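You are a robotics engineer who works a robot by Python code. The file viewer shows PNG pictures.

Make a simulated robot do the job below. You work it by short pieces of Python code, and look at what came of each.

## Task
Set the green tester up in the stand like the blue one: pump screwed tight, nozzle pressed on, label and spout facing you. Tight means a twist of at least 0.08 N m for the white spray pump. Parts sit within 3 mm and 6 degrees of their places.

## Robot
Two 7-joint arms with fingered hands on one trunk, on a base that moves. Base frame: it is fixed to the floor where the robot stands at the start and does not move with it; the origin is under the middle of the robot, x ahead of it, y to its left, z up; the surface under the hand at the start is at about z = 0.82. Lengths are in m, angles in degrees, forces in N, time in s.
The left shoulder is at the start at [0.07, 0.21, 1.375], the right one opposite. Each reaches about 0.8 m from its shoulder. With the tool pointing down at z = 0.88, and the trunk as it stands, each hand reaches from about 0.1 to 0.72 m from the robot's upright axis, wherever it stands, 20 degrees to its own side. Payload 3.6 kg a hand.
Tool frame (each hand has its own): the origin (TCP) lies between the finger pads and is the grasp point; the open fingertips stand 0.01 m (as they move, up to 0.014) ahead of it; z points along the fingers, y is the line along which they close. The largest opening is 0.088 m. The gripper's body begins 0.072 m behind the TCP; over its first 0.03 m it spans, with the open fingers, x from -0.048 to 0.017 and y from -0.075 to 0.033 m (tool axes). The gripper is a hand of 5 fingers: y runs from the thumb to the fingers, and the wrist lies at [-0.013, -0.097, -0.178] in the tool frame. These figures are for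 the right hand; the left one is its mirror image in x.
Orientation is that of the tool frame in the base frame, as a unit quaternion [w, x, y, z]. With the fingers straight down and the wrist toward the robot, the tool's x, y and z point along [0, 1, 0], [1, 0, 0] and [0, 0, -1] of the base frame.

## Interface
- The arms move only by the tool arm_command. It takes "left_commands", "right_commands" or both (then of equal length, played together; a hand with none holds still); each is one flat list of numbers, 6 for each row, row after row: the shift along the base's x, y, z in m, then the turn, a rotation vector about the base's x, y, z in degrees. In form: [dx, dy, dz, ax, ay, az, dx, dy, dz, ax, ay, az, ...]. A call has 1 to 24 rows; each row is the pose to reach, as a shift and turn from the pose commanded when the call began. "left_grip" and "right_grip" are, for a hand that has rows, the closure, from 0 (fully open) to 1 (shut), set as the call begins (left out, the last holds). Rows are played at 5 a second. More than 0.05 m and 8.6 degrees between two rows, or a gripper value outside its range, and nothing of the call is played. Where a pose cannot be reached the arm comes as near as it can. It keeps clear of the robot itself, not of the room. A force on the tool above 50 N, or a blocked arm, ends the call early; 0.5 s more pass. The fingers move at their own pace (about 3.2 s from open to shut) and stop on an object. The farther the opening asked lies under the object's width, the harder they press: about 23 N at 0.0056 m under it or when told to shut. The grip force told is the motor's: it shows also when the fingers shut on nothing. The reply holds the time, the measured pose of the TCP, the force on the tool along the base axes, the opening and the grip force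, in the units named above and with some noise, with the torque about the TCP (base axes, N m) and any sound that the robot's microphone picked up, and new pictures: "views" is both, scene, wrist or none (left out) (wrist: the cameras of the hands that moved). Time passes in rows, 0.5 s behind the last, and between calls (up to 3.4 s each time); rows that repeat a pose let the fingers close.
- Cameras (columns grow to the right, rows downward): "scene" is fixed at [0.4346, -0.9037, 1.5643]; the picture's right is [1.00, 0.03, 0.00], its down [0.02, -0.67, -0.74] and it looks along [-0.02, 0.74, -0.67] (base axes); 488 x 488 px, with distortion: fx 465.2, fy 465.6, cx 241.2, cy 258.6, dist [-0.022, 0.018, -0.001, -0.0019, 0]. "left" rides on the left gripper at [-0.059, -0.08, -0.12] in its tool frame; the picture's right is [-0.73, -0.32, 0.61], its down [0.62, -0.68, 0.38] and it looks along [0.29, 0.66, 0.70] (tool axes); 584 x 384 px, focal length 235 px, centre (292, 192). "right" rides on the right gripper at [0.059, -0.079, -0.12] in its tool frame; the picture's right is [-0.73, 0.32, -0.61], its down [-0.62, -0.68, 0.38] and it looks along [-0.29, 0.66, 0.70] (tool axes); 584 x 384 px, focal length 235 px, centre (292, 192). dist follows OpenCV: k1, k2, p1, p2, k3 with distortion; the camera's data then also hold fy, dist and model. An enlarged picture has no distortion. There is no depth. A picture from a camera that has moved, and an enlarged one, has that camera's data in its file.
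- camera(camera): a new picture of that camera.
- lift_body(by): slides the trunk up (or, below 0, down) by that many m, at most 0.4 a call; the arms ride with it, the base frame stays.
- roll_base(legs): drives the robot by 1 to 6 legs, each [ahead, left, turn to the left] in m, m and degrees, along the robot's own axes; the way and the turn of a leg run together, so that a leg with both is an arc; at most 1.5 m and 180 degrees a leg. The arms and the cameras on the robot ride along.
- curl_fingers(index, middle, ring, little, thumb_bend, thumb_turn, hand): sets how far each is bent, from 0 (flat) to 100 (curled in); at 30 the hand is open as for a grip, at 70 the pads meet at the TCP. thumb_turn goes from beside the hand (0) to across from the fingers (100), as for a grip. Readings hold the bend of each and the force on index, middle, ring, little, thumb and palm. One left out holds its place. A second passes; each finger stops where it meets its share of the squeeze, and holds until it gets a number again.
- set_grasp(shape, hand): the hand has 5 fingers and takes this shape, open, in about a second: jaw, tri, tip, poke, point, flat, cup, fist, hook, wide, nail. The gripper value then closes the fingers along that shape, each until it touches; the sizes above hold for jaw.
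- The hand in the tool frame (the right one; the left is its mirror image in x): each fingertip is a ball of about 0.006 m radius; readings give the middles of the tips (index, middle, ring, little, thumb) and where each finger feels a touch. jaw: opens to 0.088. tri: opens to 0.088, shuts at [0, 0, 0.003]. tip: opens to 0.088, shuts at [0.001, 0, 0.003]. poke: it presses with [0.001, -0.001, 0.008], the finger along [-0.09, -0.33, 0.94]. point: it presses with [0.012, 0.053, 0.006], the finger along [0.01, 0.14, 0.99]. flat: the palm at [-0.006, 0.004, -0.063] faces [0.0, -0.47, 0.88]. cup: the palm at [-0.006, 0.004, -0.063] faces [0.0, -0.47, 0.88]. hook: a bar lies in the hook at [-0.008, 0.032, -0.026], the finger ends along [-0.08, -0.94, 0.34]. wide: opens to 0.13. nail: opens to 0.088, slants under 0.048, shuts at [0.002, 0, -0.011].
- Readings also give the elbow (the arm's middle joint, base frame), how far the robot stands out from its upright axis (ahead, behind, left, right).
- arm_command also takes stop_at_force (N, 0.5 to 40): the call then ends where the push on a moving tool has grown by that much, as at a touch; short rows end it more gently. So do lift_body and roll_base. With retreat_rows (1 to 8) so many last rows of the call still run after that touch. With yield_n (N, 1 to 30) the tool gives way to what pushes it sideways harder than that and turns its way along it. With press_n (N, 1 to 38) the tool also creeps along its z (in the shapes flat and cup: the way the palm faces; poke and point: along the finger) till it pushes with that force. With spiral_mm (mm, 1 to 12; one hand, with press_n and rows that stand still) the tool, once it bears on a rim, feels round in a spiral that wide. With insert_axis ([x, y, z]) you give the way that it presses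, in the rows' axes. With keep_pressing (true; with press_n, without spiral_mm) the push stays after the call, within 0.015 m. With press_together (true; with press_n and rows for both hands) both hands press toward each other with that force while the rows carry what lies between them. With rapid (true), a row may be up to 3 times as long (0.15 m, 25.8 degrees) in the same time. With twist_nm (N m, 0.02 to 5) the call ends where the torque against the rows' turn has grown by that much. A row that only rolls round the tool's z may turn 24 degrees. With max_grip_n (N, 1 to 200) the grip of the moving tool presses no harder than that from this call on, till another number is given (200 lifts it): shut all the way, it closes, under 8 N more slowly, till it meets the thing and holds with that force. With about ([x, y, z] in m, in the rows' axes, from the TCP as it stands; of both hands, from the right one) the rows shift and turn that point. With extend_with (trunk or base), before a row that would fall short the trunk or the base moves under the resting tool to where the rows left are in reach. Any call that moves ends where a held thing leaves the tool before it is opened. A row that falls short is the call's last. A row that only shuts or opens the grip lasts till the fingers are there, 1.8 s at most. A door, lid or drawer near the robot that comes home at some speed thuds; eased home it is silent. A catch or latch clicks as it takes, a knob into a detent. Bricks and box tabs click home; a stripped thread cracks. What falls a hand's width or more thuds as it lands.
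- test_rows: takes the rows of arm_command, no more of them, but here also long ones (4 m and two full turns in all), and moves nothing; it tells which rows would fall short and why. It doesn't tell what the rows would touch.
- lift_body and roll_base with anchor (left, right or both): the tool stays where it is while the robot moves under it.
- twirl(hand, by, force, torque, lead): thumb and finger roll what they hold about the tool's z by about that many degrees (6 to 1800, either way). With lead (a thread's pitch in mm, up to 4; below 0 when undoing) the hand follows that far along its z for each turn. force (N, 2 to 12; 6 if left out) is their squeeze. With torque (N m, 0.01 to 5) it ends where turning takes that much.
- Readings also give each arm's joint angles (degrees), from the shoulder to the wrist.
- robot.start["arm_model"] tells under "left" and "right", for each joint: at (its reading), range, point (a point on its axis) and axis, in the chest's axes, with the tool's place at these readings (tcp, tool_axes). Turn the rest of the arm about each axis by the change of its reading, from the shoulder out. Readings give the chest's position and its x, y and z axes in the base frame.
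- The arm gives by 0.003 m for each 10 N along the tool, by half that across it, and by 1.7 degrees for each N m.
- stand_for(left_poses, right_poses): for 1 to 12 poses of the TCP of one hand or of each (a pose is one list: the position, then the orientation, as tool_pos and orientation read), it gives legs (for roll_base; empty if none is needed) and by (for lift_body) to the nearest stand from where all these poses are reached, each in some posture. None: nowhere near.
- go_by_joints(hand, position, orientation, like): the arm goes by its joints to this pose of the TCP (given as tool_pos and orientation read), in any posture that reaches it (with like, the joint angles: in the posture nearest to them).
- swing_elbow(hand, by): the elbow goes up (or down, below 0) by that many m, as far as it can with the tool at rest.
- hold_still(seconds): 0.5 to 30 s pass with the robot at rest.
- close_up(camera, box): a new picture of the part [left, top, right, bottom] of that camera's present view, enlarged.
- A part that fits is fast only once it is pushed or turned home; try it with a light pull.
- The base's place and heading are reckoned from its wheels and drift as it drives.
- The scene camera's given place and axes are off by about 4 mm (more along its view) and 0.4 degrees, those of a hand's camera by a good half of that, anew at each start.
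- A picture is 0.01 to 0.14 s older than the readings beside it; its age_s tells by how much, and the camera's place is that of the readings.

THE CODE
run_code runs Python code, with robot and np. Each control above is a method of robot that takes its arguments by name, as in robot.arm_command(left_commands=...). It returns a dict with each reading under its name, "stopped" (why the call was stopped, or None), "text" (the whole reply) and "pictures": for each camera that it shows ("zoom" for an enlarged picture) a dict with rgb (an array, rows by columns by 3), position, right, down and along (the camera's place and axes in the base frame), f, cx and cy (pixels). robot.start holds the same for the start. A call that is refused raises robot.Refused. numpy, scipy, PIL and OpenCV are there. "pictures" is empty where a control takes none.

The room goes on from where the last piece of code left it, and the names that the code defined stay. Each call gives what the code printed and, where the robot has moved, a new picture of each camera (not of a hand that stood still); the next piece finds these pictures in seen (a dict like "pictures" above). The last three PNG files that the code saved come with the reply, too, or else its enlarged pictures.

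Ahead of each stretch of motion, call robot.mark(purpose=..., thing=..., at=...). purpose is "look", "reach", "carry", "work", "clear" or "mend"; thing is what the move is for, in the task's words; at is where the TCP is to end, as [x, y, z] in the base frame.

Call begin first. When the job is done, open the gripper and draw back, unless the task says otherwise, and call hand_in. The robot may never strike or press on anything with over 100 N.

Request:
begin()

```text
The code runs in /workdir/runs/start0.
t: 0.0
left_tool_pos: [0.3471, -0.0268, 1.2414]
left_orientation: [-0.002, 0.707, 0.708, 0.0]
left_force: [-0.3, -0.1, 0.1]
left_wrist_torque: [0.01, 0.02, -0.02]
left_gripper_width: 0.0878
left_gripper_force: 0.1
left_shape: jaw
left_bend: [30.0, 30.0, 30.0, 30.0, 30.0, 97.0]
left_finger forces: [0.0, 0.0, 0.0, 0.0, 0.0, 0.1]
left_fingertips: [[-0.0051, 0.049, 0.0023], [0.0092, 0.0501, 0.0025], [0.0218, 0.0503, 0.0007], [0.0367, 0.0477, -0.0164], [0.0002, -0.0502, 0.0012]]
left_joint angles: [124.9, 10.9, -104.4, 133.6, 78.1, -80.8, 124.0]
left_elbow: [0.3266, 0.2409, 1.5447]
right_tool_pos: [0.3135, -0.4671, 1.1602]
right_orientation: [-0.002, 0.708, 0.706, 0.0]
right_force: [0.1, -0.2, -0.4]
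right_wrist_torque: [0.0, -0.02, 0.03]
right_gripper_width: 0.0878
right_gripper_force: 0.1
right_shape: jaw
right_bend: [30.0, 30.0, 30.0, 30.0, 30.0, 97.0]
right_finger forces: [0.1, 0.1, 0.0, 0.0, 0.1, 0.1]
right_fingertips: [[0.0052, 0.049, 0.002], [-0.009, 0.0498, 0.0031], [-0.0233, 0.0503, -0.0001], [-0.0353, 0.0481, -0.0162], [0.0001, -0.0505, 0.0011]]
right_joint angles: [-46.3, 47.5, 62.7, 129.9, 71.8, -76.1, 0.7]
right_elbow: [-0.0578, -0.4524, 1.2372]
trunk travel left (down, up): [-0.91, 0.03]
robot x, y, heading: [0.0012, -0.0004, -0.2]
stands out: [0.411, 0.267, 0.311, 0.54]
chest position: [0.0021, -0.0022, 1.3747]
chest axes: [[1.0, 0.0, -0.0013], [0.0, 1.0, 0.0016], [0.0013, -0.0016, 1.0]]
at 0 s; pictures: scene, right, left
```

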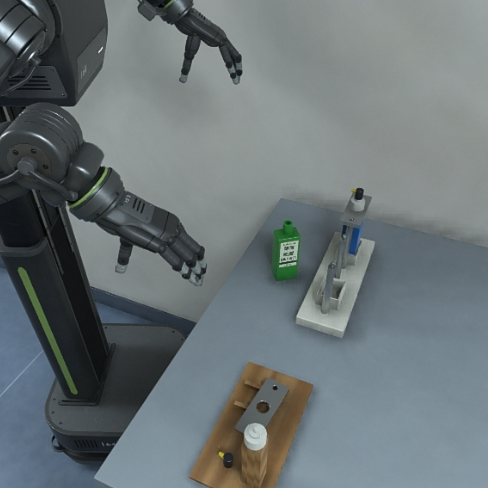

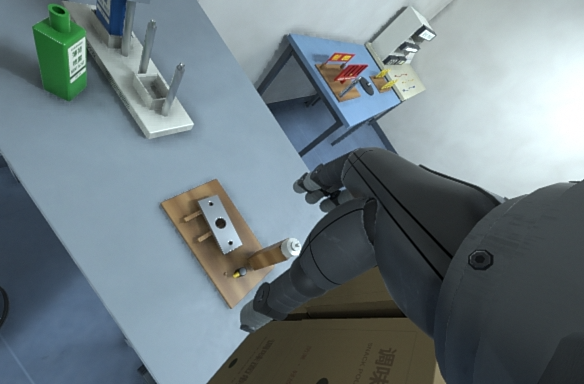

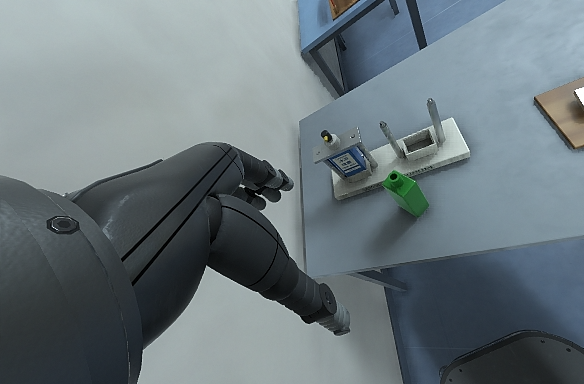

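```python
import json
print(robot.start.keys())
from PIL import Image
def save(p,name):
    Image.fromarray(p['rgb']).save(name)
z1=robot.close_up(camera='scene',box=[260,170,400,350]);save(z1['pictures']['zoom'],'a.png')
z2=robot.close_up(camera='scene',box=[180,350,320,488]);save(z2['pictures']['zoom'],'b.png')
z3=robot.close_up(camera='left',box=[300,85,480,225]);save(z3['pictures']['zoom'],'c.png')
for z in (z1,z2,z3):
    p=z['pictures']['zoom'];print({k:(v if k!='rgb' else v.shape) for k,v in p.items()})
print(z1['text'])
print(robot.start['arm_model'])
```

```text
dict_keys(['stopped', 'text', 't', 'left_tool_pos', 'left_orientation', 'left_force', 'left_wrist_torque', 'left_gripper_width', 'left_gripper_force', 'left_shape', 'left_bend', 'left_finger forces', 'left_fingertips', 'left_joint angles', 'left_elbow', 'right_tool_pos', 'right_orientation', 'right_force', 'right_wrist_torque', 'right_gripper_width', 'right_gripper_force', 'right_shape', 'right_bend', 'right_finger forces', 'right_fingertips', 'right_joint angles', 'right_elbow', 'trunk travel left (down, up)', 'robot x, y, heading', 'stands out', 'chest position', 'chest axes', 'pictures', 'arm_model'])
{'position': array([ 0.4346, -0.9037,  1.5643]), 'right': array([0.9995, 0.0306, 0.    ]), 'down': array([ 0.0205, -0.668 , -0.7439]), 'along': array([-0.0228,  0.7436, -0.6683]), 'f': 1256.7, 'cx': 2.8, 'cy': 239.7, 'age_s': 0.027, 'rgb': (488, 488, 3)}
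{'position': array([ 0.4346, -0.9037,  1.5643]), 'right': array([0.9995, 0.0306, 0.    ]), 'down': array([ 0.0205, -0.668 , -0.7439]), 'along': array([-0.0228,  0.7436, -0.6683]), 'f': 1612.0, 'cx': 212.3, 'cy': -314.4, 'age_s': 0.027, 'rgb': (488, 488, 3)}
{'position': array([ 0.269 , -0.0872,  1.362 ]), 'right': array([-0.3227, -0.7261, -0.6071]), 'down': array([-0.683 ,  0.6227, -0.3819]), 'along': array([ 0.6554,  0.2914, -0.6969]), 'f': 643.4, 'cx': 23.2, 'cy': 293.5, 'age_s': 0.029, 'rgb': (384, 584, 3)}
2.70 times; it has an f, cx and cy of its own
{'left': {'at': [124.87, 10.86, -104.43, 133.55, 78.14, -80.8, 123.98], 'range': [[-66.0, 170.0], [-23.0, 147.0], [-147.0, 147.0], [2.0, 144.0], [-164.0, 164.0], [-81.0, 81.0], [-172.0, 172.0]], 'point': [[0.0682, 0.1445, 0.0], [0.0682, 0.2125, -0.0001], [0.1422, 0.2299, 0.0516], [0.3236, 0.2428, 0.1695], [0.3145, 0.1513, 0.1367], [0.2466, -0.011, 0.0459], [0.2798, -0.0111, 0.002]], 'axis': [[0.0, -1.0, 0.0016], [-0.5728, 0.0013, 0.8197], [-0.805, -0.1893, -0.5623], [0.5163, 0.2434, -0.8211], [0.3428, 0.8198, 0.4586], [-0.662, 0.5572, -0.5013], [-0.6032, 0.0011, 0.7976]], 'slides': [False, False, False, False, False, False, False], 'tcp': [0.3438, -0.0239, -0.1318], 'tool_axes': [[-0.001, 1.0, -0.0021], [1.0, 0.001, 0.0017], [0.0017, -0.0021, -1.0]]}, 'right': {'at': [-46.28, 47.48, 62.69, 129.95, 71.78, -76.1, 0.73], 'range': [[-66.0, 170.0], [-23.0, 147.0], [-147.0, 147.0], [2.0, 144.0], [-164.0, 164.0], [-81.0, 81.0], [-172.0, 172.0]], 'point': [[0.0682, -0.1402, 0.0005], [0.0682, -0.2081, 0.0006], [0.0233, -0.276, -0.0424], [-0.0585, -0.4519, -0.139], [0.031, -0.4784, -0.1104], [0.213, -0.4757, -0.0324], [0.2462, -0.4757, -0.0763]], 'axis': [[0.0, -1.0, 0.0016], [-0.6921, 0.0011, 0.7218], [-0.4879, -0.7378, -0.4666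], [-0.3708, -0.3087, 0.8759], [0.9191, 0.0135, 0.3938], [0.0108, -0.9999, 0.0091], [0.6032, -0.0007, -0.7976]], 'slides': [False, False, False, False, False, False, False], 'tcp': [0.3102, -0.4633, -0.2101], 'tool_axes': [[-0.0006, 1.0, -0.0014], [1.0, 0.0006, 0.0017], [0.0017, -0.0014, -1.0]]}}
at 0 s; pictures: a.png, b.png, c.png
```

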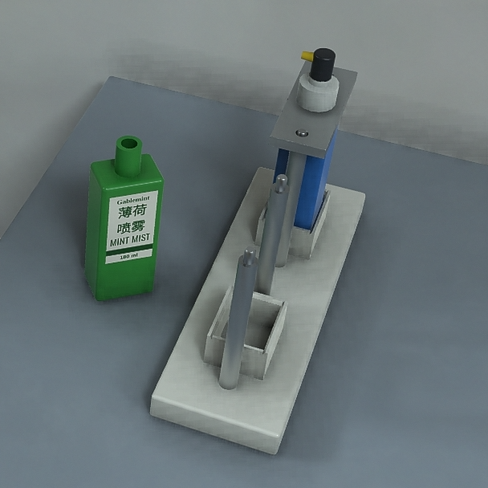

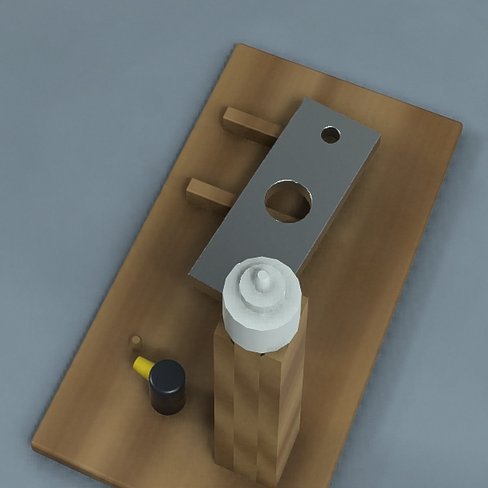

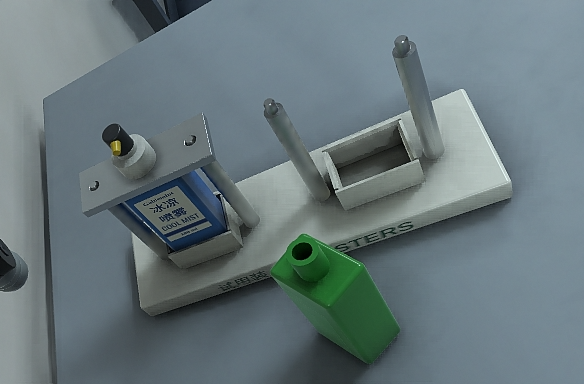

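```python
Z={}
def zoom(name,cam,box):
    z=robot.close_up(camera=cam,box=box);p=z['pictures']['zoom'];Z[name]=p;save(p,name+'.png');return p
Z['s_stand']=z1['pictures']['zoom'];Z['s_tray']=z2['pictures']['zoom'];Z['l_stand']=z3['pictures']['zoom']
zoom('r_tray','right',[150,170,330,315])
zoom('r_stand','right',[20,0,230,145])
zoom('s_blue','scene',[320,175,400,255])
for k,p in robot.start['pictures'].items(): print(k,{a:(v if a!='rgb' else v.shape) for a,v in p.items()})
```

```text
scene {'position': array([ 0.4346, -0.9037,  1.5643]), 'right': array([0.9995, 0.0306, 0.    ]), 'down': array([ 0.0205, -0.668 , -0.7439]), 'along': array([-0.0228,  0.7436, -0.6683]), 'f': 465.2, 'cx': 241.2, 'cy': 258.6, 'fy': 465.6, 'dist': array([-0.022 ,  0.018 , -0.001 , -0.0019,  0.    ]), 'model': 'radial', 'age_s': 0.027, 'rgb': (488, 488, 3)}
right {'position': array([ 0.2348, -0.4078,  1.2823]), 'right': array([ 0.3235, -0.7269,  0.6059]), 'down': array([-0.6801, -0.6238, -0.3852]), 'along': array([ 0.6579, -0.2874, -0.6961]), 'f': 234.6, 'cx': 292.0, 'cy': 192.0, 'age_s': 0.044, 'rgb': (384, 584, 3)}
left {'position': array([ 0.269 , -0.0872,  1.362 ]), 'right': array([-0.3227, -0.7261, -0.6071]), 'down': array([-0.683 ,  0.6227, -0.3819]), 'along': array([ 0.6554,  0.2914, -0.6969]), 'f': 234.6, 'cx': 292.0, 'cy': 192.0, 'age_s': 0.029, 'rgb': (384, 584, 3)}
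at 0 s; pictures: r_tray.png, r_stand.png, s_blue.png
```

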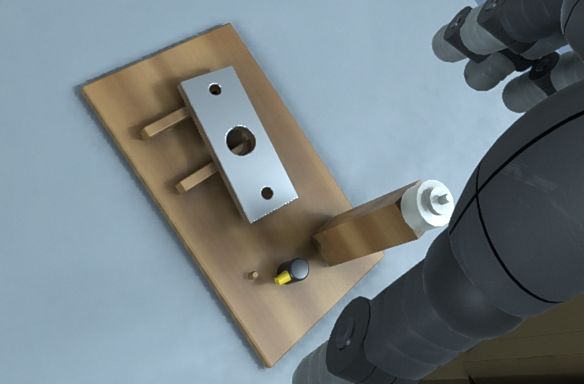

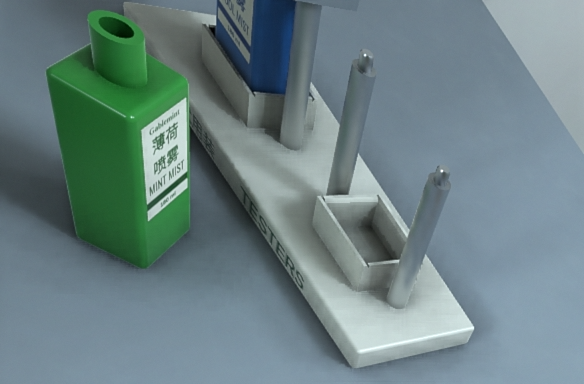

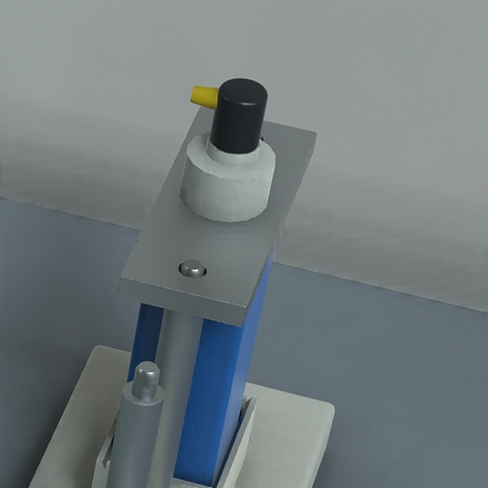

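```python
def ray(p,u,v):
    d=np.array(p['along'])+np.array(p['right'])*(u-p['cx'])/p['f']+np.array(p['down'])*(v-p['cy'])/p.get('fy',p['f'])
    return np.array(p['position']),d/np.linalg.norm(d)
def tri(*obs):
    A=np.zeros((3,3));b=np.zeros(3);R=[]
    for p,u,v in obs:
        if isinstance(p,str):p=Z[p]
        o,d=ray(p,u,v);M=np.eye(3)-np.outer(d,d);A+=M;b+=M@o;R.append((M,o))
    x=np.linalg.solve(A,b)
    return x,[round(float(np.linalg.norm(M@(x-o)))*1000,1) for M,o in R]
def onz(p,u,v,z):
    if isinstance(p,str):p=Z[p]
    o,d=ray(p,u,v);return o+d*(z-o[2])/d[2]
def proj(p,X):
    if isinstance(p,str):p=Z[p]
    d=np.array(X)-p['position'];w=d@p['along']
    return np.stack([p['cx']+p['f']*(d@p['right'])/w,p['cy']+p.get('fy',p['f'])*(d@p['down'])/w],-1)
np.set_printoptions(precision=4,suppress=True)
zoom('s_post','scene',[290,225,400,340])
zoom('l_post','left',[365,90,480,175])
zoom('r_post','right',[90,10,230,145])
```

```text
at 0 s; pictures: s_post.png, l_post.png, r_post.png
```

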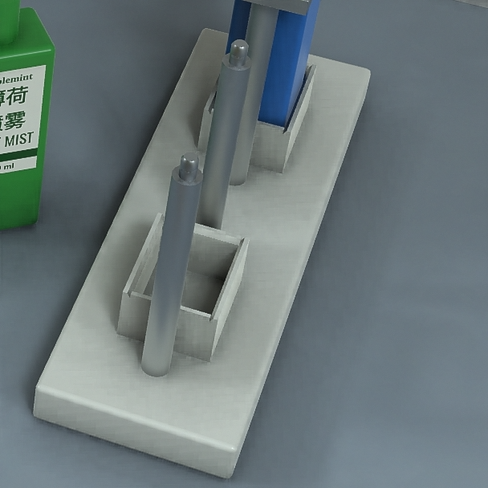

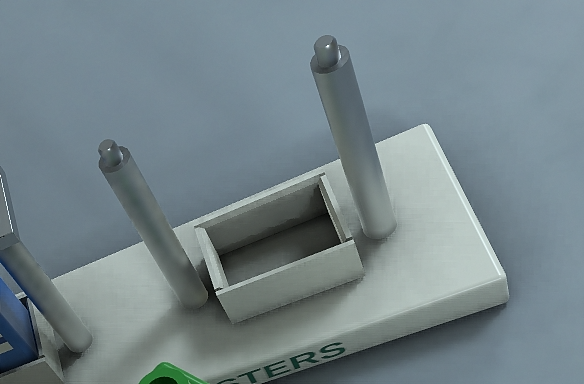

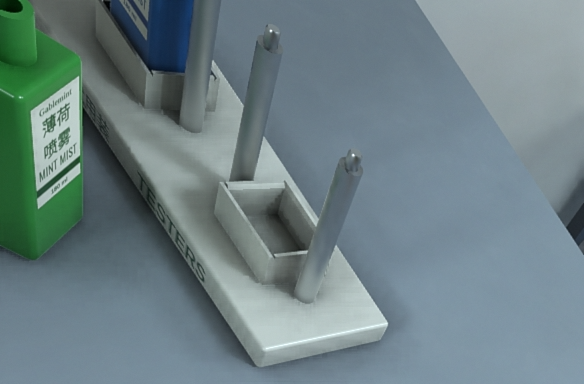

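```python
def T3(name,s,l,r,names=('s_post','l_post','r_post')):
    obs=[(n,*q) for n,q in zip(names,(s,l,r)) if q is not None]
    x,e=tri(*obs);print(name,x,e);return x
pA=T3('pinA',(189,157),(326,41),(353,153))
pB=T3('pinB',(239,44),(107,144),(272,28))
T3('shA',(187,175),(330,61),(350,168))
T3('shB',(236,62),(115,160),(269,44))
T3('base front near',(35,388),(506,277),(262,352))
T3('base rear near',(238,449),(427,124),(387,323))
T3('pocket front near',(122,292),(354,240),(272,258))
T3('pocket front far',(159,213),(216,292),(219,182))
T3('pocket rear far',(249,239),(194,219),(288,181))
T3('pocket rear near',(219,318),(333,168),None)
T3('footA',(155,367),(378,226),(306,296))
T3('footB',None,(193,297),(242,181))
print(np.linalg.norm(pA-pB),np.degrees(np.arctan2(*(pB-pA)[[1,0]])))
zoom('s_bot','scene',[250,210,330,290])
zoom('l_bot','left',[360,160,455,222])
zoom('r_bot','right',[0,0,160,105])
```

```text
pinA [ 0.5859 -0.2507  0.9738] [1.0, 1.0, 1.4]
pinB [ 0.6199 -0.1689  0.9736] [0.9, 0.3, 1.0]
shA [ 0.5866 -0.2507  0.962 ] [0.8, 1.0, 0.5]
shB [ 0.6202 -0.1685  0.9621] [0.9, 0.3, 1.1]
base front near [ 0.5275 -0.265   0.8319] [1.1, 1.4, 1.0]
base rear near [ 0.6202 -0.3017  0.8329] [2.2, 2.8, 1.2]
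pocket front near [ 0.5706 -0.2302  0.8649] [0.4, 0.7, 0.9]
pocket front far [ 0.5945 -0.1722  0.8639] [0.7, 0.5, 1.1]
pocket rear far [ 0.6377 -0.1913  0.865 ] [0.5, 0.4, 0.8]
pocket rear near [ 0.6126 -0.2497  0.8656] [3.3, 3.3]
footA [ 0.5882 -0.2511  0.8336] [0.2, 1.2, 1.1]
footB [ 0.6172 -0.1678  0.8476] [5.1, 5.1]
0.08867439129951209 67.42396864185798
at 0 s; pictures: s_bot.png, l_bot.png, r_bot.png
```

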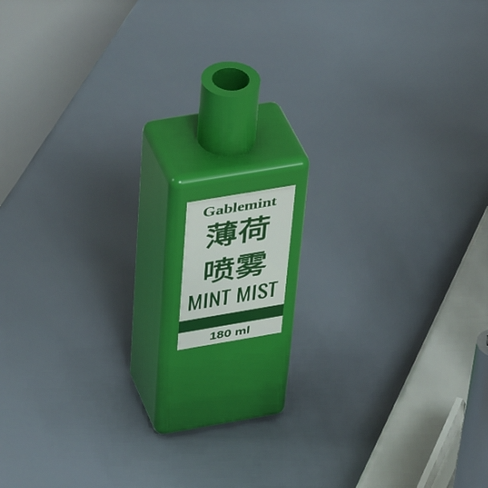

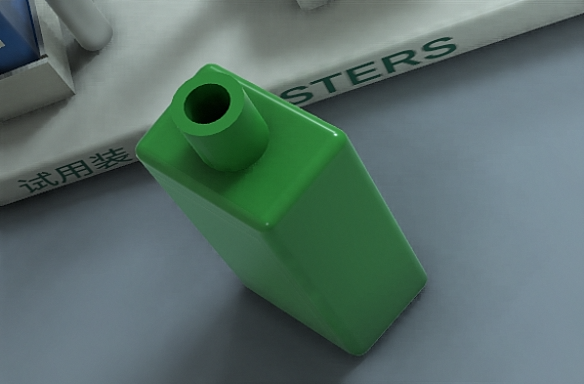

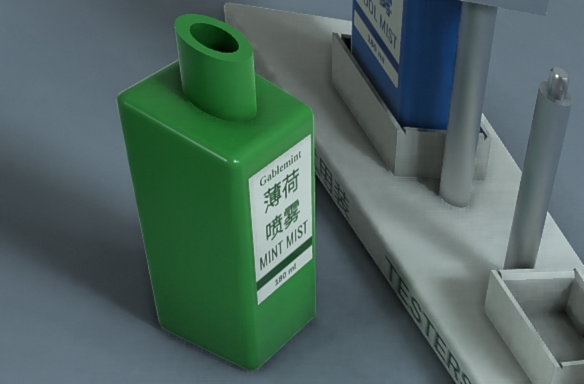

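```python
N=('s_bot','l_bot','r_bot')
neck=T3('neck top',(231,77),(207,103),(214,37),N)
c1=T3('-x,-y',(168,183),(345,131),(235,162),N)
c2=T3('+x,-y',(309,160),(210,63),(315,110),N)
c3=T3('+x,+y',(276,100),(134,152),None,N)
c4=T3('-x,+y',(143,122),(270,228),(116,95),N)
T3('bot -x,-y',(156,435),(430,283),(254,372),N)
T3('bot +x,-y',(283,413),None,(316,316),N)
T3('bot -x,+y',(130,372),(360,358),(159,328),N)
print(np.linalg.norm(c2-c1),np.linalg.norm(c4-c1),np.degrees(np.arctan2(*(c2-c1)[[1,0]])),np.degrees(np.arctan2(*(c3-c4)[[1,0]])),np.degrees(np.arctan2(*(c4-c1)[[1,0]])))
zoom('s_plate','scene',[222,365,302,445])
zoom('r_plate','right',[170,185,280,260])
zoom('s_pump','scene',[205,408,285,488])
```

```text
neck top [ 0.5098 -0.1148  0.9619] [0.8, 0.8, 1.3]
-x,-y [ 0.4897 -0.1395  0.9351] [2.1, 0.4, 2.1]
+x,-y [ 0.5385 -0.1259  0.9338] [0.4, 1.4, 1.5]
+x,+y [ 0.529  -0.0902  0.9318] [0.2, 0.2]
-x,+y [ 0.4804 -0.1052  0.9342] [1.3, 1.6, 2.3]
bot -x,-y [ 0.4904 -0.1382  0.8085] [0.6, 2.5, 2.5]
bot +x,-y [ 0.5396 -0.1258  0.8093] [0.6, 0.6]
bot -x,+y [ 0.4811 -0.1033  0.808 ] [0.6, 1.4, 1.5]
0.050717647490908534 0.035627481118705284 15.621095792921725 17.140902456893272 105.19252147191482
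at 0 s; pictures: s_plate.png, r_plate.png, s_pump.png
```

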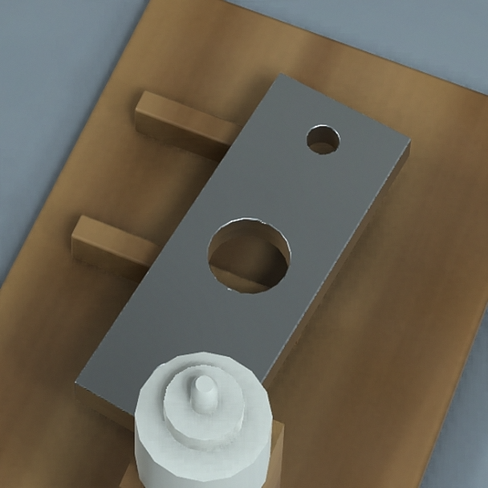

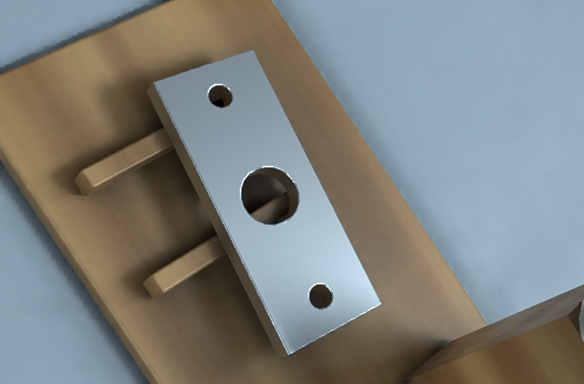

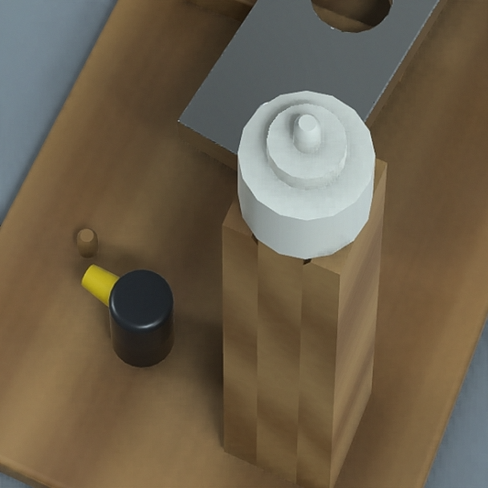

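```python
zoom('r_pump','right',[215,228,312,292])
zoom('l_blue','left',[295,115,392,190])
zoom('r_blue','right',[70,0,170,60])
```

```text
at 0 s; pictures: r_pump.png, l_blue.png, r_blue.png
```

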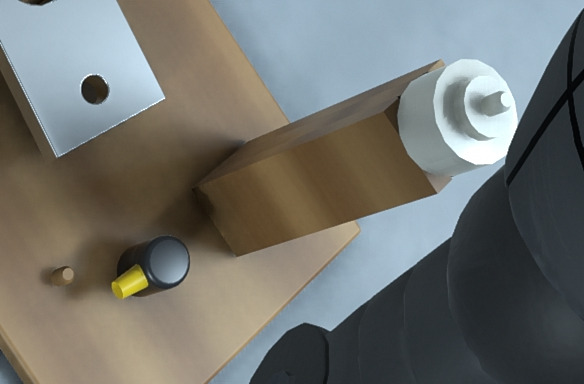

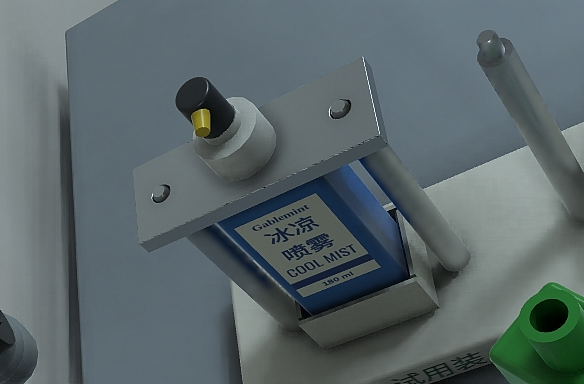

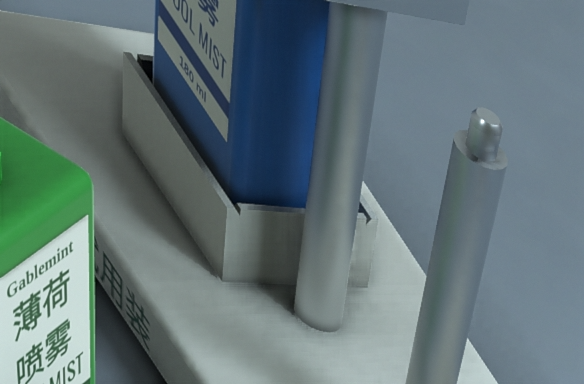

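```python
N=('s_plate',None,'r_plate')
pc=T3('plate center hole',(249.5,255.5),None,(269.5,195),N)
ph=T3('plate far hole',(323,139.5),None,(220,96),N)
q1=T3('corner far -x',(280,73),None,(153,83),N)
q2=T3('corner far +x',(411,139),None,(254,50),N)
q3=T3('corner near -x',(75,383),None,(287,354),N)
zz=pc[2]
print(onz('r_plate',320.5,296,zz),onz('r_plate',220,96,zz),onz('r_plate',269.5,195,zz),onz('r_plate',381,304,zz))
print(np.linalg.norm(q1-q2),np.linalg.norm(q1-q3),np.degrees(np.arctan2(*(q1-q3)[[1,0]])))
T3('plate bottom corner near -x',(77,401),None,(281,358),N)
T3('rail1 end top',(141,100),None,(87,180),N)
T3('rail2 end top',(77,226),None,(155,283),N)
N=('s_pump',None,'r_pump')
T3('pump stem top',(306,122),None,(506,99),N)
T3('pump boss top',(307,141),None,(488,106),N)
T3('pump collar top',(306,154),None,(477,111),N)
T3('holder top corner -x,-y',(222,225),None,(437,194),N)
T3('holder top corner +x,+y',(387,163),None,(440,59),N)
T3('holder bottom corner -x,-y',(224,451),None,(238,256),N)
T3('nozzle top',(141.5,299),None,(168,260),N)
T3('spout tip',(88,274),None,(117,290),N)
T3('peg top',(86,236),None,(67,273),N)
N=('s_blue','l_blue',None)
T3('blue nozzle top',(243,91),(192,93),None,N)
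T3('blue spout tip',(193,94),(201,131),None,N)
T3('blue pin near',(192,265),(339,105),None,N)
b1=T3('blue plate front near',(120,277),(381,137),None,N)
b2=T3('blue plate rear near',(247,309),(363,56),None,N)
b3=T3('blue plate rear far',(318,132),(133,168),None,N)
T3('blue plate front near bottom',(118,293),(387,146),None,N)
print(np.linalg.norm(b1-b2),np.linalg.norm(b2-b3),np.degrees(np.arctan2(*(b3-b2)[[1,0]])),(b1+b3)/2)
```

```text
plate center hole [ 0.4589 -0.4785  0.8385] [0.6, 0.6]
plate far hole [ 0.4809 -0.44    0.8385] [0.4, 0.4]
corner far -x [ 0.4686 -0.417   0.8379] [0.3, 0.3]
corner far +x [ 0.5067 -0.4395  0.8392] [0.4, 0.4]
corner near -x [ 0.4108 -0.5181  0.8376] [0.6, 0.6]
[ 0.4362 -0.5176  0.8385] [ 0.4805 -0.4402  0.8385] [ 0.4584 -0.4787  0.8385] [ 0.4482 -0.5409  0.8385]
0.04428121610137314 0.1164079192457517 60.2228699536456
plate bottom corner near -x [ 0.4113 -0.5189  0.8294] [0.6, 0.6]
rail1 end top [ 0.4267 -0.4212  0.8276] [0.6, 0.6]
rail2 end top [ 0.4091 -0.4637  0.827 ] [0.5, 0.5]
pump stem top [ 0.4439 -0.5894  0.9733] [0.5, 0.5]
pump boss top [ 0.4442 -0.5895  0.9647] [0.7, 0.7]
pump collar top [ 0.444  -0.5897  0.9592] [0.7, 0.7]
holder top corner -x,-y [ 0.4251 -0.5977  0.9402] [0.8, 0.8]
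holder top corner +x,+y [ 0.4632 -0.5816  0.9402] [0.8, 0.8]
holder bottom corner -x,-y [ 0.4256 -0.5986  0.819 ] [0.9, 0.9]
nozzle top [ 0.4031 -0.5685  0.8387] [0.8, 0.8]
spout tip [ 0.3882 -0.5596  0.8329] [0.9, 0.9]
peg top [ 0.3868 -0.5448  0.8242] [0.6, 0.6]
blue nozzle top [ 0.6609 -0.0694  1.0179] [1.3, 1.3]
blue spout tip [ 0.6458 -0.0625  1.0121] [1.6, 1.6]
blue pin near [ 0.644  -0.1111  0.9728] [0.8, 0.8]
blue plate front near [ 0.6188 -0.1146  0.9692] [0.2, 0.2]
blue plate rear near [ 0.6601 -0.1319  0.9699] [0.5, 0.5]
blue plate rear far [ 0.7039 -0.0237  0.9704] [1.2, 1.2]
blue plate front near bottom [ 0.6191 -0.1143  0.962 ] [0.2, 0.2]
0.04480194132927918 0.1167650224550045 67.94863847269973 [ 0.6613 -0.0691  0.9698]
at 0 s; pictures: none, as the robot has not moved
```

```python
from scipy.spatial.transform import Rotation as Rot, Slerp
from scipy.interpolate import CubicSpline, PchipInterpolator
def q2R(q): return Rot.from_quat([q[1],q[2],q[3],q[0]])
def R2q(R): x=R.as_quat(); return [float(x[3]),float(x[0]),float(x[1]),float(x[2])]
R0=Rot.from_matrix(np.array([[0,1,0],[1,0,0],[0,0,-1.]]).T)
def Rpsi(psi,ty=0,tx=0): return Rot.from_euler('z',psi,degrees=True)*R0*Rot.from_euler('y',ty,degrees=True)*Rot.from_euler('x',tx,degrees=True)
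last=robot.start
def pose(h='right',r=None):
    r=r or last
    return np.array(r[h+'_tool_pos']),q2R(r[h+'_orientation'])
def P(p,R): return [float(a) for a in p]+R2q(R)
print('table',onz(robot.start['pictures']['scene'],281,198,0.808),onz(robot.start['pictures']['scene'],95,477,0.808))
tests={'bottle':P([0.5097,-0.115,0.916],Rpsi(105.8)),
'bottle up':P([0.5097,-0.115,1.02],Rpsi(105.8)),
'over pocket':P([0.6035,-0.21,1.0],Rpsi(-22.4)),
'over pocket hi':P([0.6035,-0.21,1.1],Rpsi(-22.4)),
'pocket':P([0.6035,-0.21,0.94],Rpsi(-22.4)),
'plate':P([0.4587,-0.4786,0.835],Rpsi(-29.8)),
'pump':P([0.444,-0.59,0.95],Rpsi(0)),
'pump up':P([0.444,-0.59,1.13],Rpsi(0)),
'pump over':P([0.6035,-0.21,1.13],Rpsi(0)),
'pump over60':P([0.6035,-0.21,1.13],Rpsi(60)),
'noz -121':P([0.403,-0.5685,0.83],Rpsi(-121)),
'noz place -112':P([0.6035,-0.21,1.03],Rpsi(-112.4)),
'noz 59 t30':P([0.403,-0.5685,0.83],Rpsi(59,-30)),
'noz place 67 t30':P([0.6035,-0.21,1.03],Rpsi(67.6,-30)),
}
for k,v in tests.items():
    r=robot.stand_for(right_poses=[v]);print(k,r['text'] if r else r)
print(Rpsi(59,-30).apply([0,0,-1]))
```

```text
table [0.5141 0.1989 0.808 ] [ 0.1913 -0.591   0.808 ]
bottle legs: [[0.075, 0.0, 0.0]]
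by: -0.1
bottle up legs: [[0.075, 0.0, 0.0]]
by: 0.0
over pocket legs: []
by: 0.0
over pocket hi legs: []
by: 0.0
pocket legs: []
by: -0.1
plate legs: []
by: -0.1
pump legs: [[0.075, -0.075, 0.0]]
by: 0.0
pump up legs: []
by: 0.0
pump over legs: []
by: 0.0
pump over60 legs: [[0.075, 0.0, 0.0]]
by: 0.0
noz -121 legs: [[0.075, 0.0, 0.0]]
by: -0.1
noz place -112 legs: [[0.15, 0.0, 0.0]]
by: 0.0
noz 59 t30 legs: []
by: -0.3
noz place 67 t30 legs: []
by: 0.0
[-0.4286  0.2575  0.866 ]
at 0 s; pictures: scene
```

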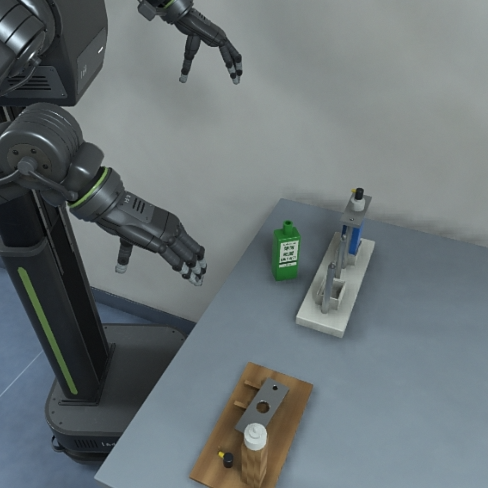

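```python
from scipy.optimize import least_squares, minimize
AM=robot.start['arm_model']
def fk(h,q,chest=None,yaw=0,pts=False):
    m=AM[h];R=np.eye(3);t=np.zeros(3);J=[]
    for i in range(7):
        a=np.array(m['axis'][i]);a=a/np.linalg.norm(a);p=np.array(m['point'][i])
        J.append(R@p+t)
        th=np.radians(q[i]-m['at'][i]);K=np.array([[0,-a[2],a[1]],[a[2],0,-a[0]],[-a[1],a[0],0]])
        Ri=np.eye(3)+np.sin(th)*K+(1-np.cos(th))*K@K
        t=t+R@(p-Ri@p);R=R@Ri
    chest=np.array(robot.start['chest position']) if chest is None else np.array(chest)
    c,s=np.cos(np.radians(yaw)),np.sin(np.radians(yaw));Y=np.array([[c,-s,0],[s,c,0],[0,0,1]])
    pos=Y@(R@np.array(m['tcp'])+t)+chest;Rm=Y@R@np.array(m['tool_axes']).T
    if pts: return pos,Rm,np.array(J)@Y.T+chest
    return pos,Rm
def ik(h,p,R,q0,chest=None,yaw=0,w=0.002):
    rg=np.array(AM[h]['range']);Rt=R.as_matrix();mid=rg.mean(1);hw=(rg[:,1]-rg[:,0])/2
    def f(q):
        a,b=fk(h,q,chest,yaw)
        return np.r_[(a-p),0.3*Rot.from_matrix(b@Rt.T).as_rotvec(),w*((q-mid)/hw)**5]
    s=least_squares(f,np.clip(q0,rg[:,0]+1,rg[:,1]-1),bounds=(rg[:,0],rg[:,1]),max_nfev=80,x_scale=50)
    return s.x,np.linalg.norm(s.fun[:6]),np.min(np.minimum(s.x-rg[:,0],rg[:,1]-s.x))
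q0=np.array(robot.start['right_joint angles'])
print(fk('right',q0)[0])
np.set_printoptions(precision=4,suppress=True,linewidth=150)
for ch,yaw in (([0,0,1.375],0),([0,0,1.28],0),([0.075,-0.03,1.33],0)):
    print(ch,yaw)
    for k,v in tests.items():
        q,e,m=ik('right',np.array(v[:3]),q2R(v[3:]),q0,ch,yaw)
        print('  ',k,q.round(0),round(e,4),round(m,1),fk('right',q,ch,yaw,True)[2][3].round(2))
```

```text
[ 0.3123 -0.4657  1.1645]
[0, 0, 1.375] 0
   bottle [ 59.  27. -89.  55. 115. -60. -94.] 0.0 21.2 [ 0.32 -0.32  1.23]
   bottle up [ 72.  36. -95.  74. 119. -60. -81.] 0.0 20.5 [ 0.32 -0.36  1.29]
   over pocket [-66. 147.  26. 102.  47. -38. 120.] 0.0861 0.0 [ 0.32 -0.36  1.46]
   over pocket hi [  94.   40. -114.   94.   52.  -64.   92.] 0.0 16.9 [ 0.32 -0.38  1.38]
   pocket [-66. 147.  21. 104.  39. -34. 127.] 0.1312 0.0 [ 0.32 -0.37  1.46]
   plate [  3.  42. -16.  69.  18. -37.  44.] 0.0 44.4 [ 0.11 -0.41  1.14]
   pump [  2.  60.  -6.  62.  85. -41. -34.] 0.0 40.4 [ 0.1  -0.47  1.22]
   pump up [-24.  77.  26.  83.  88. -54. -16.] 0.0 27.0 [ 0.07 -0.51  1.31]
   pump over [-65. 144.  40.  96.  65. -36.  77.] 0.0001 0.9 [ 0.31 -0.37  1.46]
   pump over60 [ 80.  47. -86.  75. 107. -54. -40.] 0.0 26.6 [ 0.3  -0.41  1.34]
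   noz -121 [ 41.  12.  76.  33. -84. -58.  92.] 0.0 23.5 [ 0.27 -0.3   1.16]
   noz place -112 [  80.  -22.  118.   30. -149.  -81.  117.] 0.0001 0.0 [ 0.36 -0.12  1.31]
   noz 59 t30 [  16.   42.    8.   21.  100.  -59. -152.] 0.0001 18.8 [ 0.16 -0.42  1.17]
   noz place 67 t30 [ 49.  48. -65.  89.  62. -37. -40.] 0.0 44.3 [ 0.25 -0.42  1.24]
[0, 0, 1.28] 0
   bottle [ 71.  35. -94.  73. 118. -60. -82.] 0.0 20.7 [ 0.32 -0.36  1.19]
   bottle up [  86.   39. -100.   83.  125.  -64.  -75.] 0.0 17.5 [ 0.32 -0.38  1.26]
   over pocket [  93.   40. -114.   93.   51.  -64.   92.] 0.0 17.0 [ 0.32 -0.38  1.28]
   over pocket hi [-62. 145.  49.  97.  71. -59.  91.] 0.0001 2.1 [ 0.31 -0.37  1.39]
   pocket [-66. 147.  30. 101.  51. -41. 115.] 0.0619 0.0 [ 0.32 -0.36  1.37]
   plate [  3.  63. -27.  90.  26. -46.  62.] 0.0 35.5 [ 0.1  -0.47  1.13]
   pump [-12.  74.   4.  76.  90. -43. -21.] 0.0 38.2 [ 0.08 -0.5   1.19]
   pump up [-32.  82.  45.  84.  90. -66. -13.] 0.0 15.1 [ 0.07 -0.51  1.25]
   pump over [-56. 140.  46.  97.  80. -45.  62.] 0.0 7.1 [ 0.29 -0.39  1.4 ]
   pump over60 [ 96.  47. -95.  76. 116. -60. -37.] 0.0 21.5 [ 0.3  -0.41  1.3 ]
   noz -121 [ 57.  -1.  96.  65. -98. -52.  69.] 0.0 22.0 [ 0.33 -0.23  1.11]
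   noz place -112 [  97.  -23.  136.   42. -164.  -81.  114.] 0.0112 0.0 [ 0.36 -0.11  1.3 ]
   noz 59 t30 [ -11.   55.    7.   62.  111.  -50. -124.] 0.0 30.8 [ 0.06 -0.46  1.1 ]
   noz place 67 t30 [ 66.  54. -74.  97.  68. -42. -33.] 0.0 38.8 [ 0.26 -0.44  1.21]
[0.075, -0.03, 1.33] 0
   bottle [ 59.  39. -90.  88. 103. -53. -70.] 0.0 28.4 [ 0.37 -0.41  1.2 ]
   bottle up [ 75.  44. -94. 100. 109. -55. -61.] 0.0 25.6 [ 0.38 -0.43  1.27]
   over pocket [-66. 147.  33. 114.  46. -52. 124.] 0.0394 0.0 [ 0.4  -0.39  1.42]
   over pocket hi [-62. 145.  45. 114.  59. -63. 111.] 0.0001 2.2 [ 0.38 -0.4   1.43]
   pocket [-66. 147.  26. 114.  39. -45. 131.] 0.0818 0.0 [ 0.4  -0.39  1.41]
   plate [-20.  45.  -2.  97.  13. -46.  53.] 0.0 34.7 [ 0.1  -0.46  1.12]
   pump [-28.  51.  30.  90.  71. -52. -24.] 0.0 29.1 [ 0.08 -0.49  1.16]
   pump up [-45.  64.  60. 103.  81. -69. -11.] 0.0 12.5 [ 0.07 -0.52  1.24]
   pump over [-55. 138.  42. 116.  60. -48.  87.] 0.0 8.7 [ 0.35 -0.43  1.45]
   pump over60 [ 87.  57. -90. 100. 100. -53. -21.] 0.0 28.4 [ 0.33 -0.48  1.32]
   noz -121 [ 44.  -9.  92.  78. -79. -51.  61.] 0.0 13.8 [ 0.36 -0.22  1.11]
   noz place -112 [  92.  -23.  141.   43. -164.  -81.  117.] 0.0652 0.0 [ 0.43 -0.14  1.32]
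   noz 59 t30 [ -24.   41.   24.   69.  100.  -53. -129.] 0.0 27.8 [ 0.08 -0.45  1.11]
   noz place 67 t30 [ 52.  58. -70. 113.  47. -43. -16.] 0.0 31.2 [ 0.3  -0.48  1.22]
at 0 s; pictures: none, as the robot has not moved
```

```python
CMD={'right':pose('right'),'left':pose('left')}
def rows_from(poses,h='right',base=None):
    p0,Rc=base or CMD[h];out=[]
    for p,R in poses:
        out+=[float(x) for x in (np.array(p)-p0)]+[float(x) for x in (R*Rc.inv()).as_rotvec(degrees=True)]
    return out
seq=[([0.5097,-0.115,1.02],Rpsi(105.8)),([0.5097,-0.115,0.916],Rpsi(105.8)),([0.5097,-0.115,1.0],Rpsi(105.8)),([0.52,-0.17,1.0],Rpsi(-22.4)),([0.6035,-0.21,1.0],Rpsi(-22.4)),([0.6035,-0.21,0.94],Rpsi(-22.4)),([0.6035,-0.21,1.03],Rpsi(-22.4)),
([0.4587,-0.4786,0.835],Rpsi(-29.8)),([0.6035,-0.21,1.03],Rpsi(-22.4)),([0.444,-0.59,0.95],Rpsi(0)),([0.444,-0.59,1.13],Rpsi(0)),([0.6035,-0.21,1.13],Rpsi(20)),([0.6035,-0.21,0.98],Rpsi(20))]
r=robot.test_rows(right_commands=rows_from(seq));print(r['text'])
```

```text
every row is in reach
right fingertips at the last pose, as now bent (base frame): [[0.646, -0.187, 0.981], [0.652, -0.2, 0.98], [0.657, -0.213, 0.983], [0.66, -0.226, 0.999], [0.555, -0.226, 0.982]]
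at 0 s; pictures: scene
```

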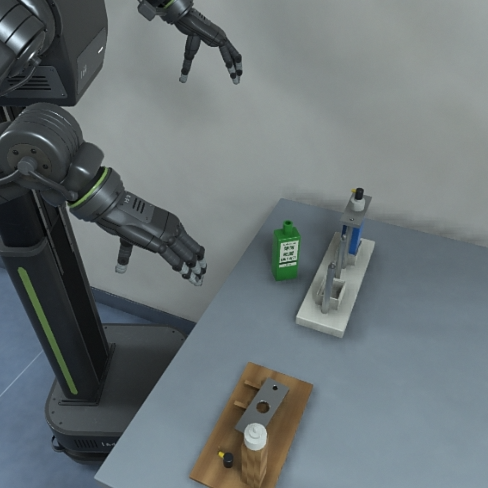

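```python
def path(wps,h='right',vmax=0.04,wmax=7.5,ramp=2.0,n=None):
    W=[CMD[h]]+[(np.array(p,float),R) for p,R in wps]
    c=[0]
    for a,b in zip(W[:-1],W[1:]):
        c.append(c[-1]+max(np.linalg.norm(b[0]-a[0])/vmax,np.degrees((b[1]*a[1].inv()).magnitude())/wmax,1e-3))
    c=np.array(c);Pp=PchipInterpolator(c,np.array([w[0] for w in W]));S=Slerp(c,Rot.concatenate([w[1] for w in W]))
    n=n or min(24,int(np.ceil(c[-1]+ramp)))
    k=np.arange(n)+0.5;v=np.minimum(1,np.minimum(k,n-k)/ramp) if ramp>0 else np.ones(n)
    s=np.clip(np.cumsum(v)/v.sum()*c[-1],0,c[-1])
    return [(Pp(x),S(x)) for x in s]
def chk(poses,h='right'):
    W=[CMD[h]]+poses
    return len(poses),max(np.linalg.norm(b[0]-a[0]) for a,b in zip(W[:-1],W[1:])),max(np.degrees((b[1]*a[1].inv()).magnitude()) for a,b in zip(W[:-1],W[1:]))
def eul(R):
    M=R.as_matrix();return np.array([np.degrees(np.arctan2(M[1,1],M[0,1])),*np.degrees(M[:2,2])]).round(2)
def show(r,h='right',more=False):
    print('t',r['t'],'stopped',r['stopped'],'pos',r[h+'_tool_pos'],'psi,zx,zy',eul(q2R(r[h+'_orientation'])),'F',r[h+'_force'],'T',r[h+'_wrist_torque'],'w',r[h+'_gripper_width'],'gf',r[h+'_gripper_force'])
    print('  ff',r[h+'_finger forces'],'q',r[h+'_joint angles'],'chest',r['chest position'])
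    base={'stopped','text','t','pictures','trunk travel left (down, up)','robot x, y, heading','stands out','chest position','chest axes'}
    for k in r:
        if k not in base and k not in robot.start: print('  ',k,r[k])
    if more: print('  tips',r[h+'_fingertips'],'bend',r[h+'_bend'])
def play(poses,h='right',grip=None,more=False,**kw):
    global last
    a={h+'_commands':rows_from(poses,h)}
    if grip is not None:a[h+'_grip']=float(grip)
    r=robot.arm_command(**a,**kw);last=r
    if r['stopped'] or any(k in kw for k in ('press_n','yield_n')): CMD[h]=pose(h,r)
    else: CMD[h]=(np.array(poses[-1][0],float),poses[-1][1])
    show(r,h,more);return r
B=np.array([0.5097,-0.115]);psiB=105.8
pp=path([([*B,1.0],Rpsi(psiB))]);print(chk(pp))
robot.mark(purpose='reach',thing='green tester bottle',at=[*map(float,B),0.917])
last=robot.set_grasp(shape='tri',hand='right');show(last,more=True)
r=play(pp,grip=0.2,more=True)
```

```text
(17, np.float64(0.028916192311191018), np.float64(7.064150278467039))
t 0.9 stopped None pos [0.3136, -0.4674, 1.1603] psi,zx,zy [-0.16 -0.08  0.24] F [-1.0, 0.5, 1.1] T [-0.02, -0.01, 0.01] w 0.0866 gf 0.0
  ff [0.0, 0.0, 0.1, 0.1, 0.1, 0.0] q [-46.3, 47.6, 62.7, 129.8, 71.9, -76.1, 0.7] chest [0.0021, -0.0022, 1.3747]
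  tips [[0.0063, 0.0492, 0.002], [-0.0072, 0.05, 0.0033], [-0.0207, -0.0058, -0.042], [-0.0316, -0.0071, -0.0461], [0.0001, -0.0505, 0.0011]] bend [31.0, 30.0, 92.0, 93.0, 30.0, 97.0]
t 5.9 stopped None pos [0.5056, -0.1128, 1.0042] psi,zx,zy [105.98   0.08   0.24] F [-0.2, 0.3, 0.2] T [0.0, 0.0, -0.02] w 0.0716 gf 0.0
  ff [0.0, 0.1, 0.1, 0.0, 0.1, 0.0] q [55.6, 33.7, -69.1, 75.0, 99.0, -71.2, -76.7] chest [0.0044, -0.0007, 1.3746]
   right joints allow a turn about the tool's z of [110.0, -50.0]
  tips [[0.0068, 0.0419, 0.0027], [-0.0066, 0.0407, 0.0025], [-0.021, -0.006, -0.0475], [-0.03, -0.006, -0.0524], [-0.0002, -0.0421, 0.0035]] bend [38.0, 38.0, 95.0, 96.0, 37.0, 98.0]
at 6 s; pictures: scene, right
```

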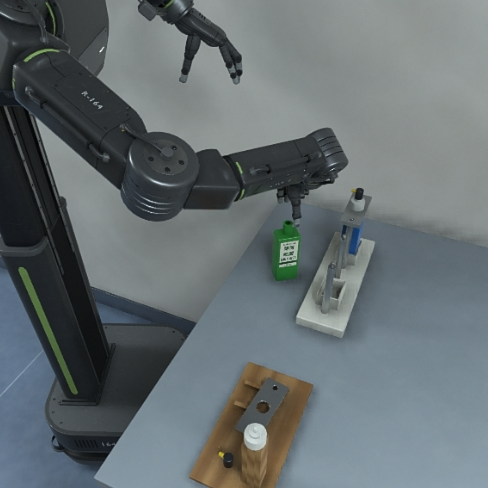

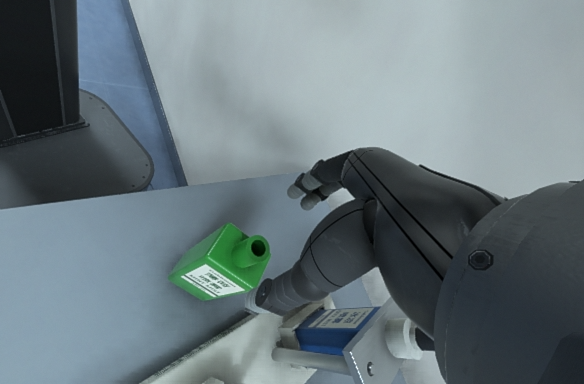

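```python
print(last['text'])
zoom('r2_bot','right',[155,200,305,310])
r=robot.camera(camera='left');save(r['pictures']['left'],'left.png');print(r['text'])
zoom('r2_blue','right',[255,270,430,384])
print({k:v for k,v in Z['r2_bot'].items() if k!='rgb'})
print({k:v for k,v in r['pictures']['left'].items() if k!='rgb'})
```

```text
t: 5.9
left_tool_pos: [0.3474, -0.0274, 1.2416]
left_orientation: [-0.002, 0.707, 0.708, 0.0]
left_force: [0.1, -0.9, -0.3]
left_wrist_torque: [0.0, 0.02, -0.01]
left_gripper_width: 0.0878
left_gripper_force: 0.1
left_shape: jaw
left_bend: [30.0, 30.0, 30.0, 30.0, 30.0, 97.0]
left_finger forces: [0.0, 0.0, 0.0, 0.1, 0.0, 0.1]
left_fingertips: [[-0.0051, 0.049, 0.0023], [0.0092, 0.0501, 0.0025], [0.0218, 0.0503, 0.0007], [0.0367, 0.0477, -0.0164], [0.0002, -0.0502, 0.0012]]
left_joint angles: [125.0, 10.6, -104.2, 133.7, 78.4, -81.0, 124.3]
left_elbow: [0.3234, 0.2382, 1.5467]
right_tool_pos: [0.5056, -0.1128, 1.0042]
right_orientation: [0.001, -0.139, 0.99, 0.002]
right_force: [-0.2, 0.3, 0.2]
right_wrist_torque: [0.0, 0.0, -0.02]
right_gripper_width: 0.0716
right_gripper_force: 0.0
right_shape: tri
right_bend: [38.0, 38.0, 95.0, 96.0, 37.0, 98.0]
right_finger forces: [0.0, 0.1, 0.1, 0.0, 0.1, 0.0]
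right_fingertips: [[0.0068, 0.0419, 0.0027], [-0.0066, 0.0407, 0.0025], [-0.021, -0.006, -0.0475], [-0.03, -0.006, -0.0524], [-0.0002, -0.0421, 0.0035]]
right_joint angles: [55.6, 33.7, -69.1, 75.0, 99.0, -71.2, -76.7]
right_elbow: [0.2977, -0.3569, 1.2299]
right joints allow a turn about the tool's z of: [110.0, -50.0]
trunk travel left (down, up): [-0.91, 0.03]
robot x, y, heading: [0.0012, -0.0004, -0.2]
stands out: [0.599, 0.267, 0.311, 0.434]
chest position: [0.0044, -0.0007, 1.3746]
chest axes: [[1.0, 0.0, -0.0028], [0.0, 1.0, 0.0008], [0.0028, -0.0008, 1.0]]
taken
{'position': array([ 0.4727, -0.2071,  1.1228]), 'right': array([0.6083, 0.5077, 0.6101]), 'down': array([ 0.7875, -0.4813, -0.3847]), 'along': array([ 0.0984,  0.7146, -0.6927]), 'f': 818.9, 'cx': 508.4, 'cy': -27.9, 'age_s': 0.041}
{'position': array([ 0.2692, -0.0878,  1.3627]), 'right': array([-0.3237, -0.7263, -0.6064]), 'down': array([-0.6838,  0.6225, -0.3807]), 'along': array([ 0.654 ,  0.2914, -0.6982]), 'f': 234.6, 'cx': 292.0, 'cy': 192.0, 'age_s': 0.026}
at 6 s; pictures: r2_bot.png, left.png, r2_blue.png
```

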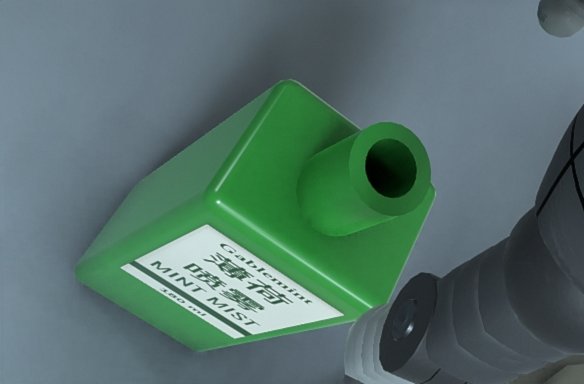

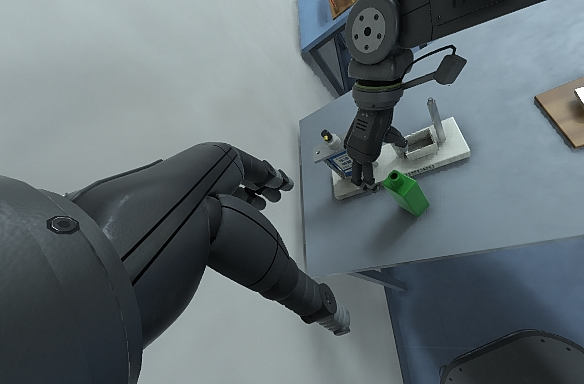

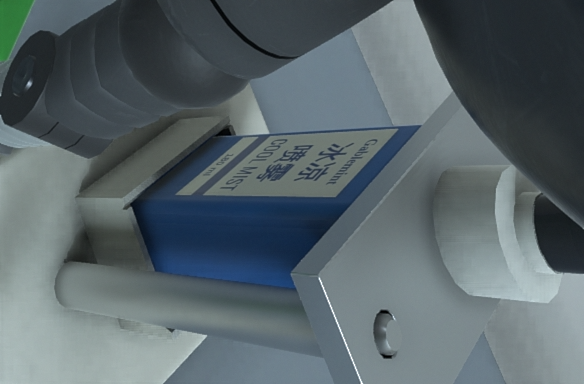

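```python
print(tri(('r2_bot',390.5,168.5),('s_bot',231,77),('l_bot',207,103),('r_bot',214,37)))
print(tri(('r2_bot',390.5,168.5),('r_bot',214,37)))
print(tri(('r2_bot',390.5,168.5),('l_bot',207,103)))
for z in (0.958,0.962,0.966):print(onz('r2_bot',390.5,168.5,z))
# label corners
L1=tri(('r2_bot',208,224),('s_bot',187,203),('r_bot',249,166));L2=tri(('r2_bot',344,315),('s_bot',295,185),('r_bot',311,134))
L3=tri(('r2_bot',120,267),('s_bot',177,350),('r_bot',258,305));L4=tri(('r2_bot',236,338),('s_bot',281,333),('r_bot',312,261))
for L in (L1,L2,L3,L4):print(L)
a,b=onz('r2_bot',208,224,0.923),onz('r2_bot',344,315,0.923);print(a,b,np.degrees(np.arctan2(*(b-a)[[1,0]])))
a,b=onz('r2_bot',120,267,0.855),onz('r2_bot',236,338,0.855);print(a,b,np.degrees(np.arctan2(*(b-a)[[1,0]])))
print('blue corner',tri(('r2_blue',318,276),('s_blue',120,277),('l_blue',381,137)))
zoom('l_hand','left',[325,125,440,205])
zoom('s_hand','scene',[255,170,335,250])
```

```text
(array([ 0.5096, -0.1138,  0.9624]), [2.9, 1.9, 1.3, 1.1])
(array([ 0.5096, -0.113 ,  0.9638]), [1.7, 1.7])
(array([ 0.5073, -0.1139,  0.9668]), [1.2, 1.2])
[ 0.5104 -0.1078  0.958 ]
[ 0.5095 -0.1102  0.962 ]
[ 0.5086 -0.1126  0.966 ]
(array([ 0.4967, -0.1367,  0.9265]), [2.4, 4.0, 3.8])
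(array([ 0.5357, -0.1251,  0.923 ]), [2.0, 1.9, 2.0])
(array([ 0.4967, -0.1358,  0.8513]), [2.0, 1.2, 1.9])
(array([ 0.5365, -0.1242,  0.8495]), [1.7, 1.1, 1.9])
[ 0.4954 -0.1337  0.923 ] [ 0.5353 -0.123   0.923 ] 15.016118117043739
[ 0.495  -0.1353  0.855 ] [ 0.5349 -0.1242  0.855 ] 15.619971366189672
blue corner (array([ 0.6187, -0.1134,  0.9707]), [3.1, 2.0, 1.3])
at 6 s; pictures: l_hand.png, s_hand.png
```

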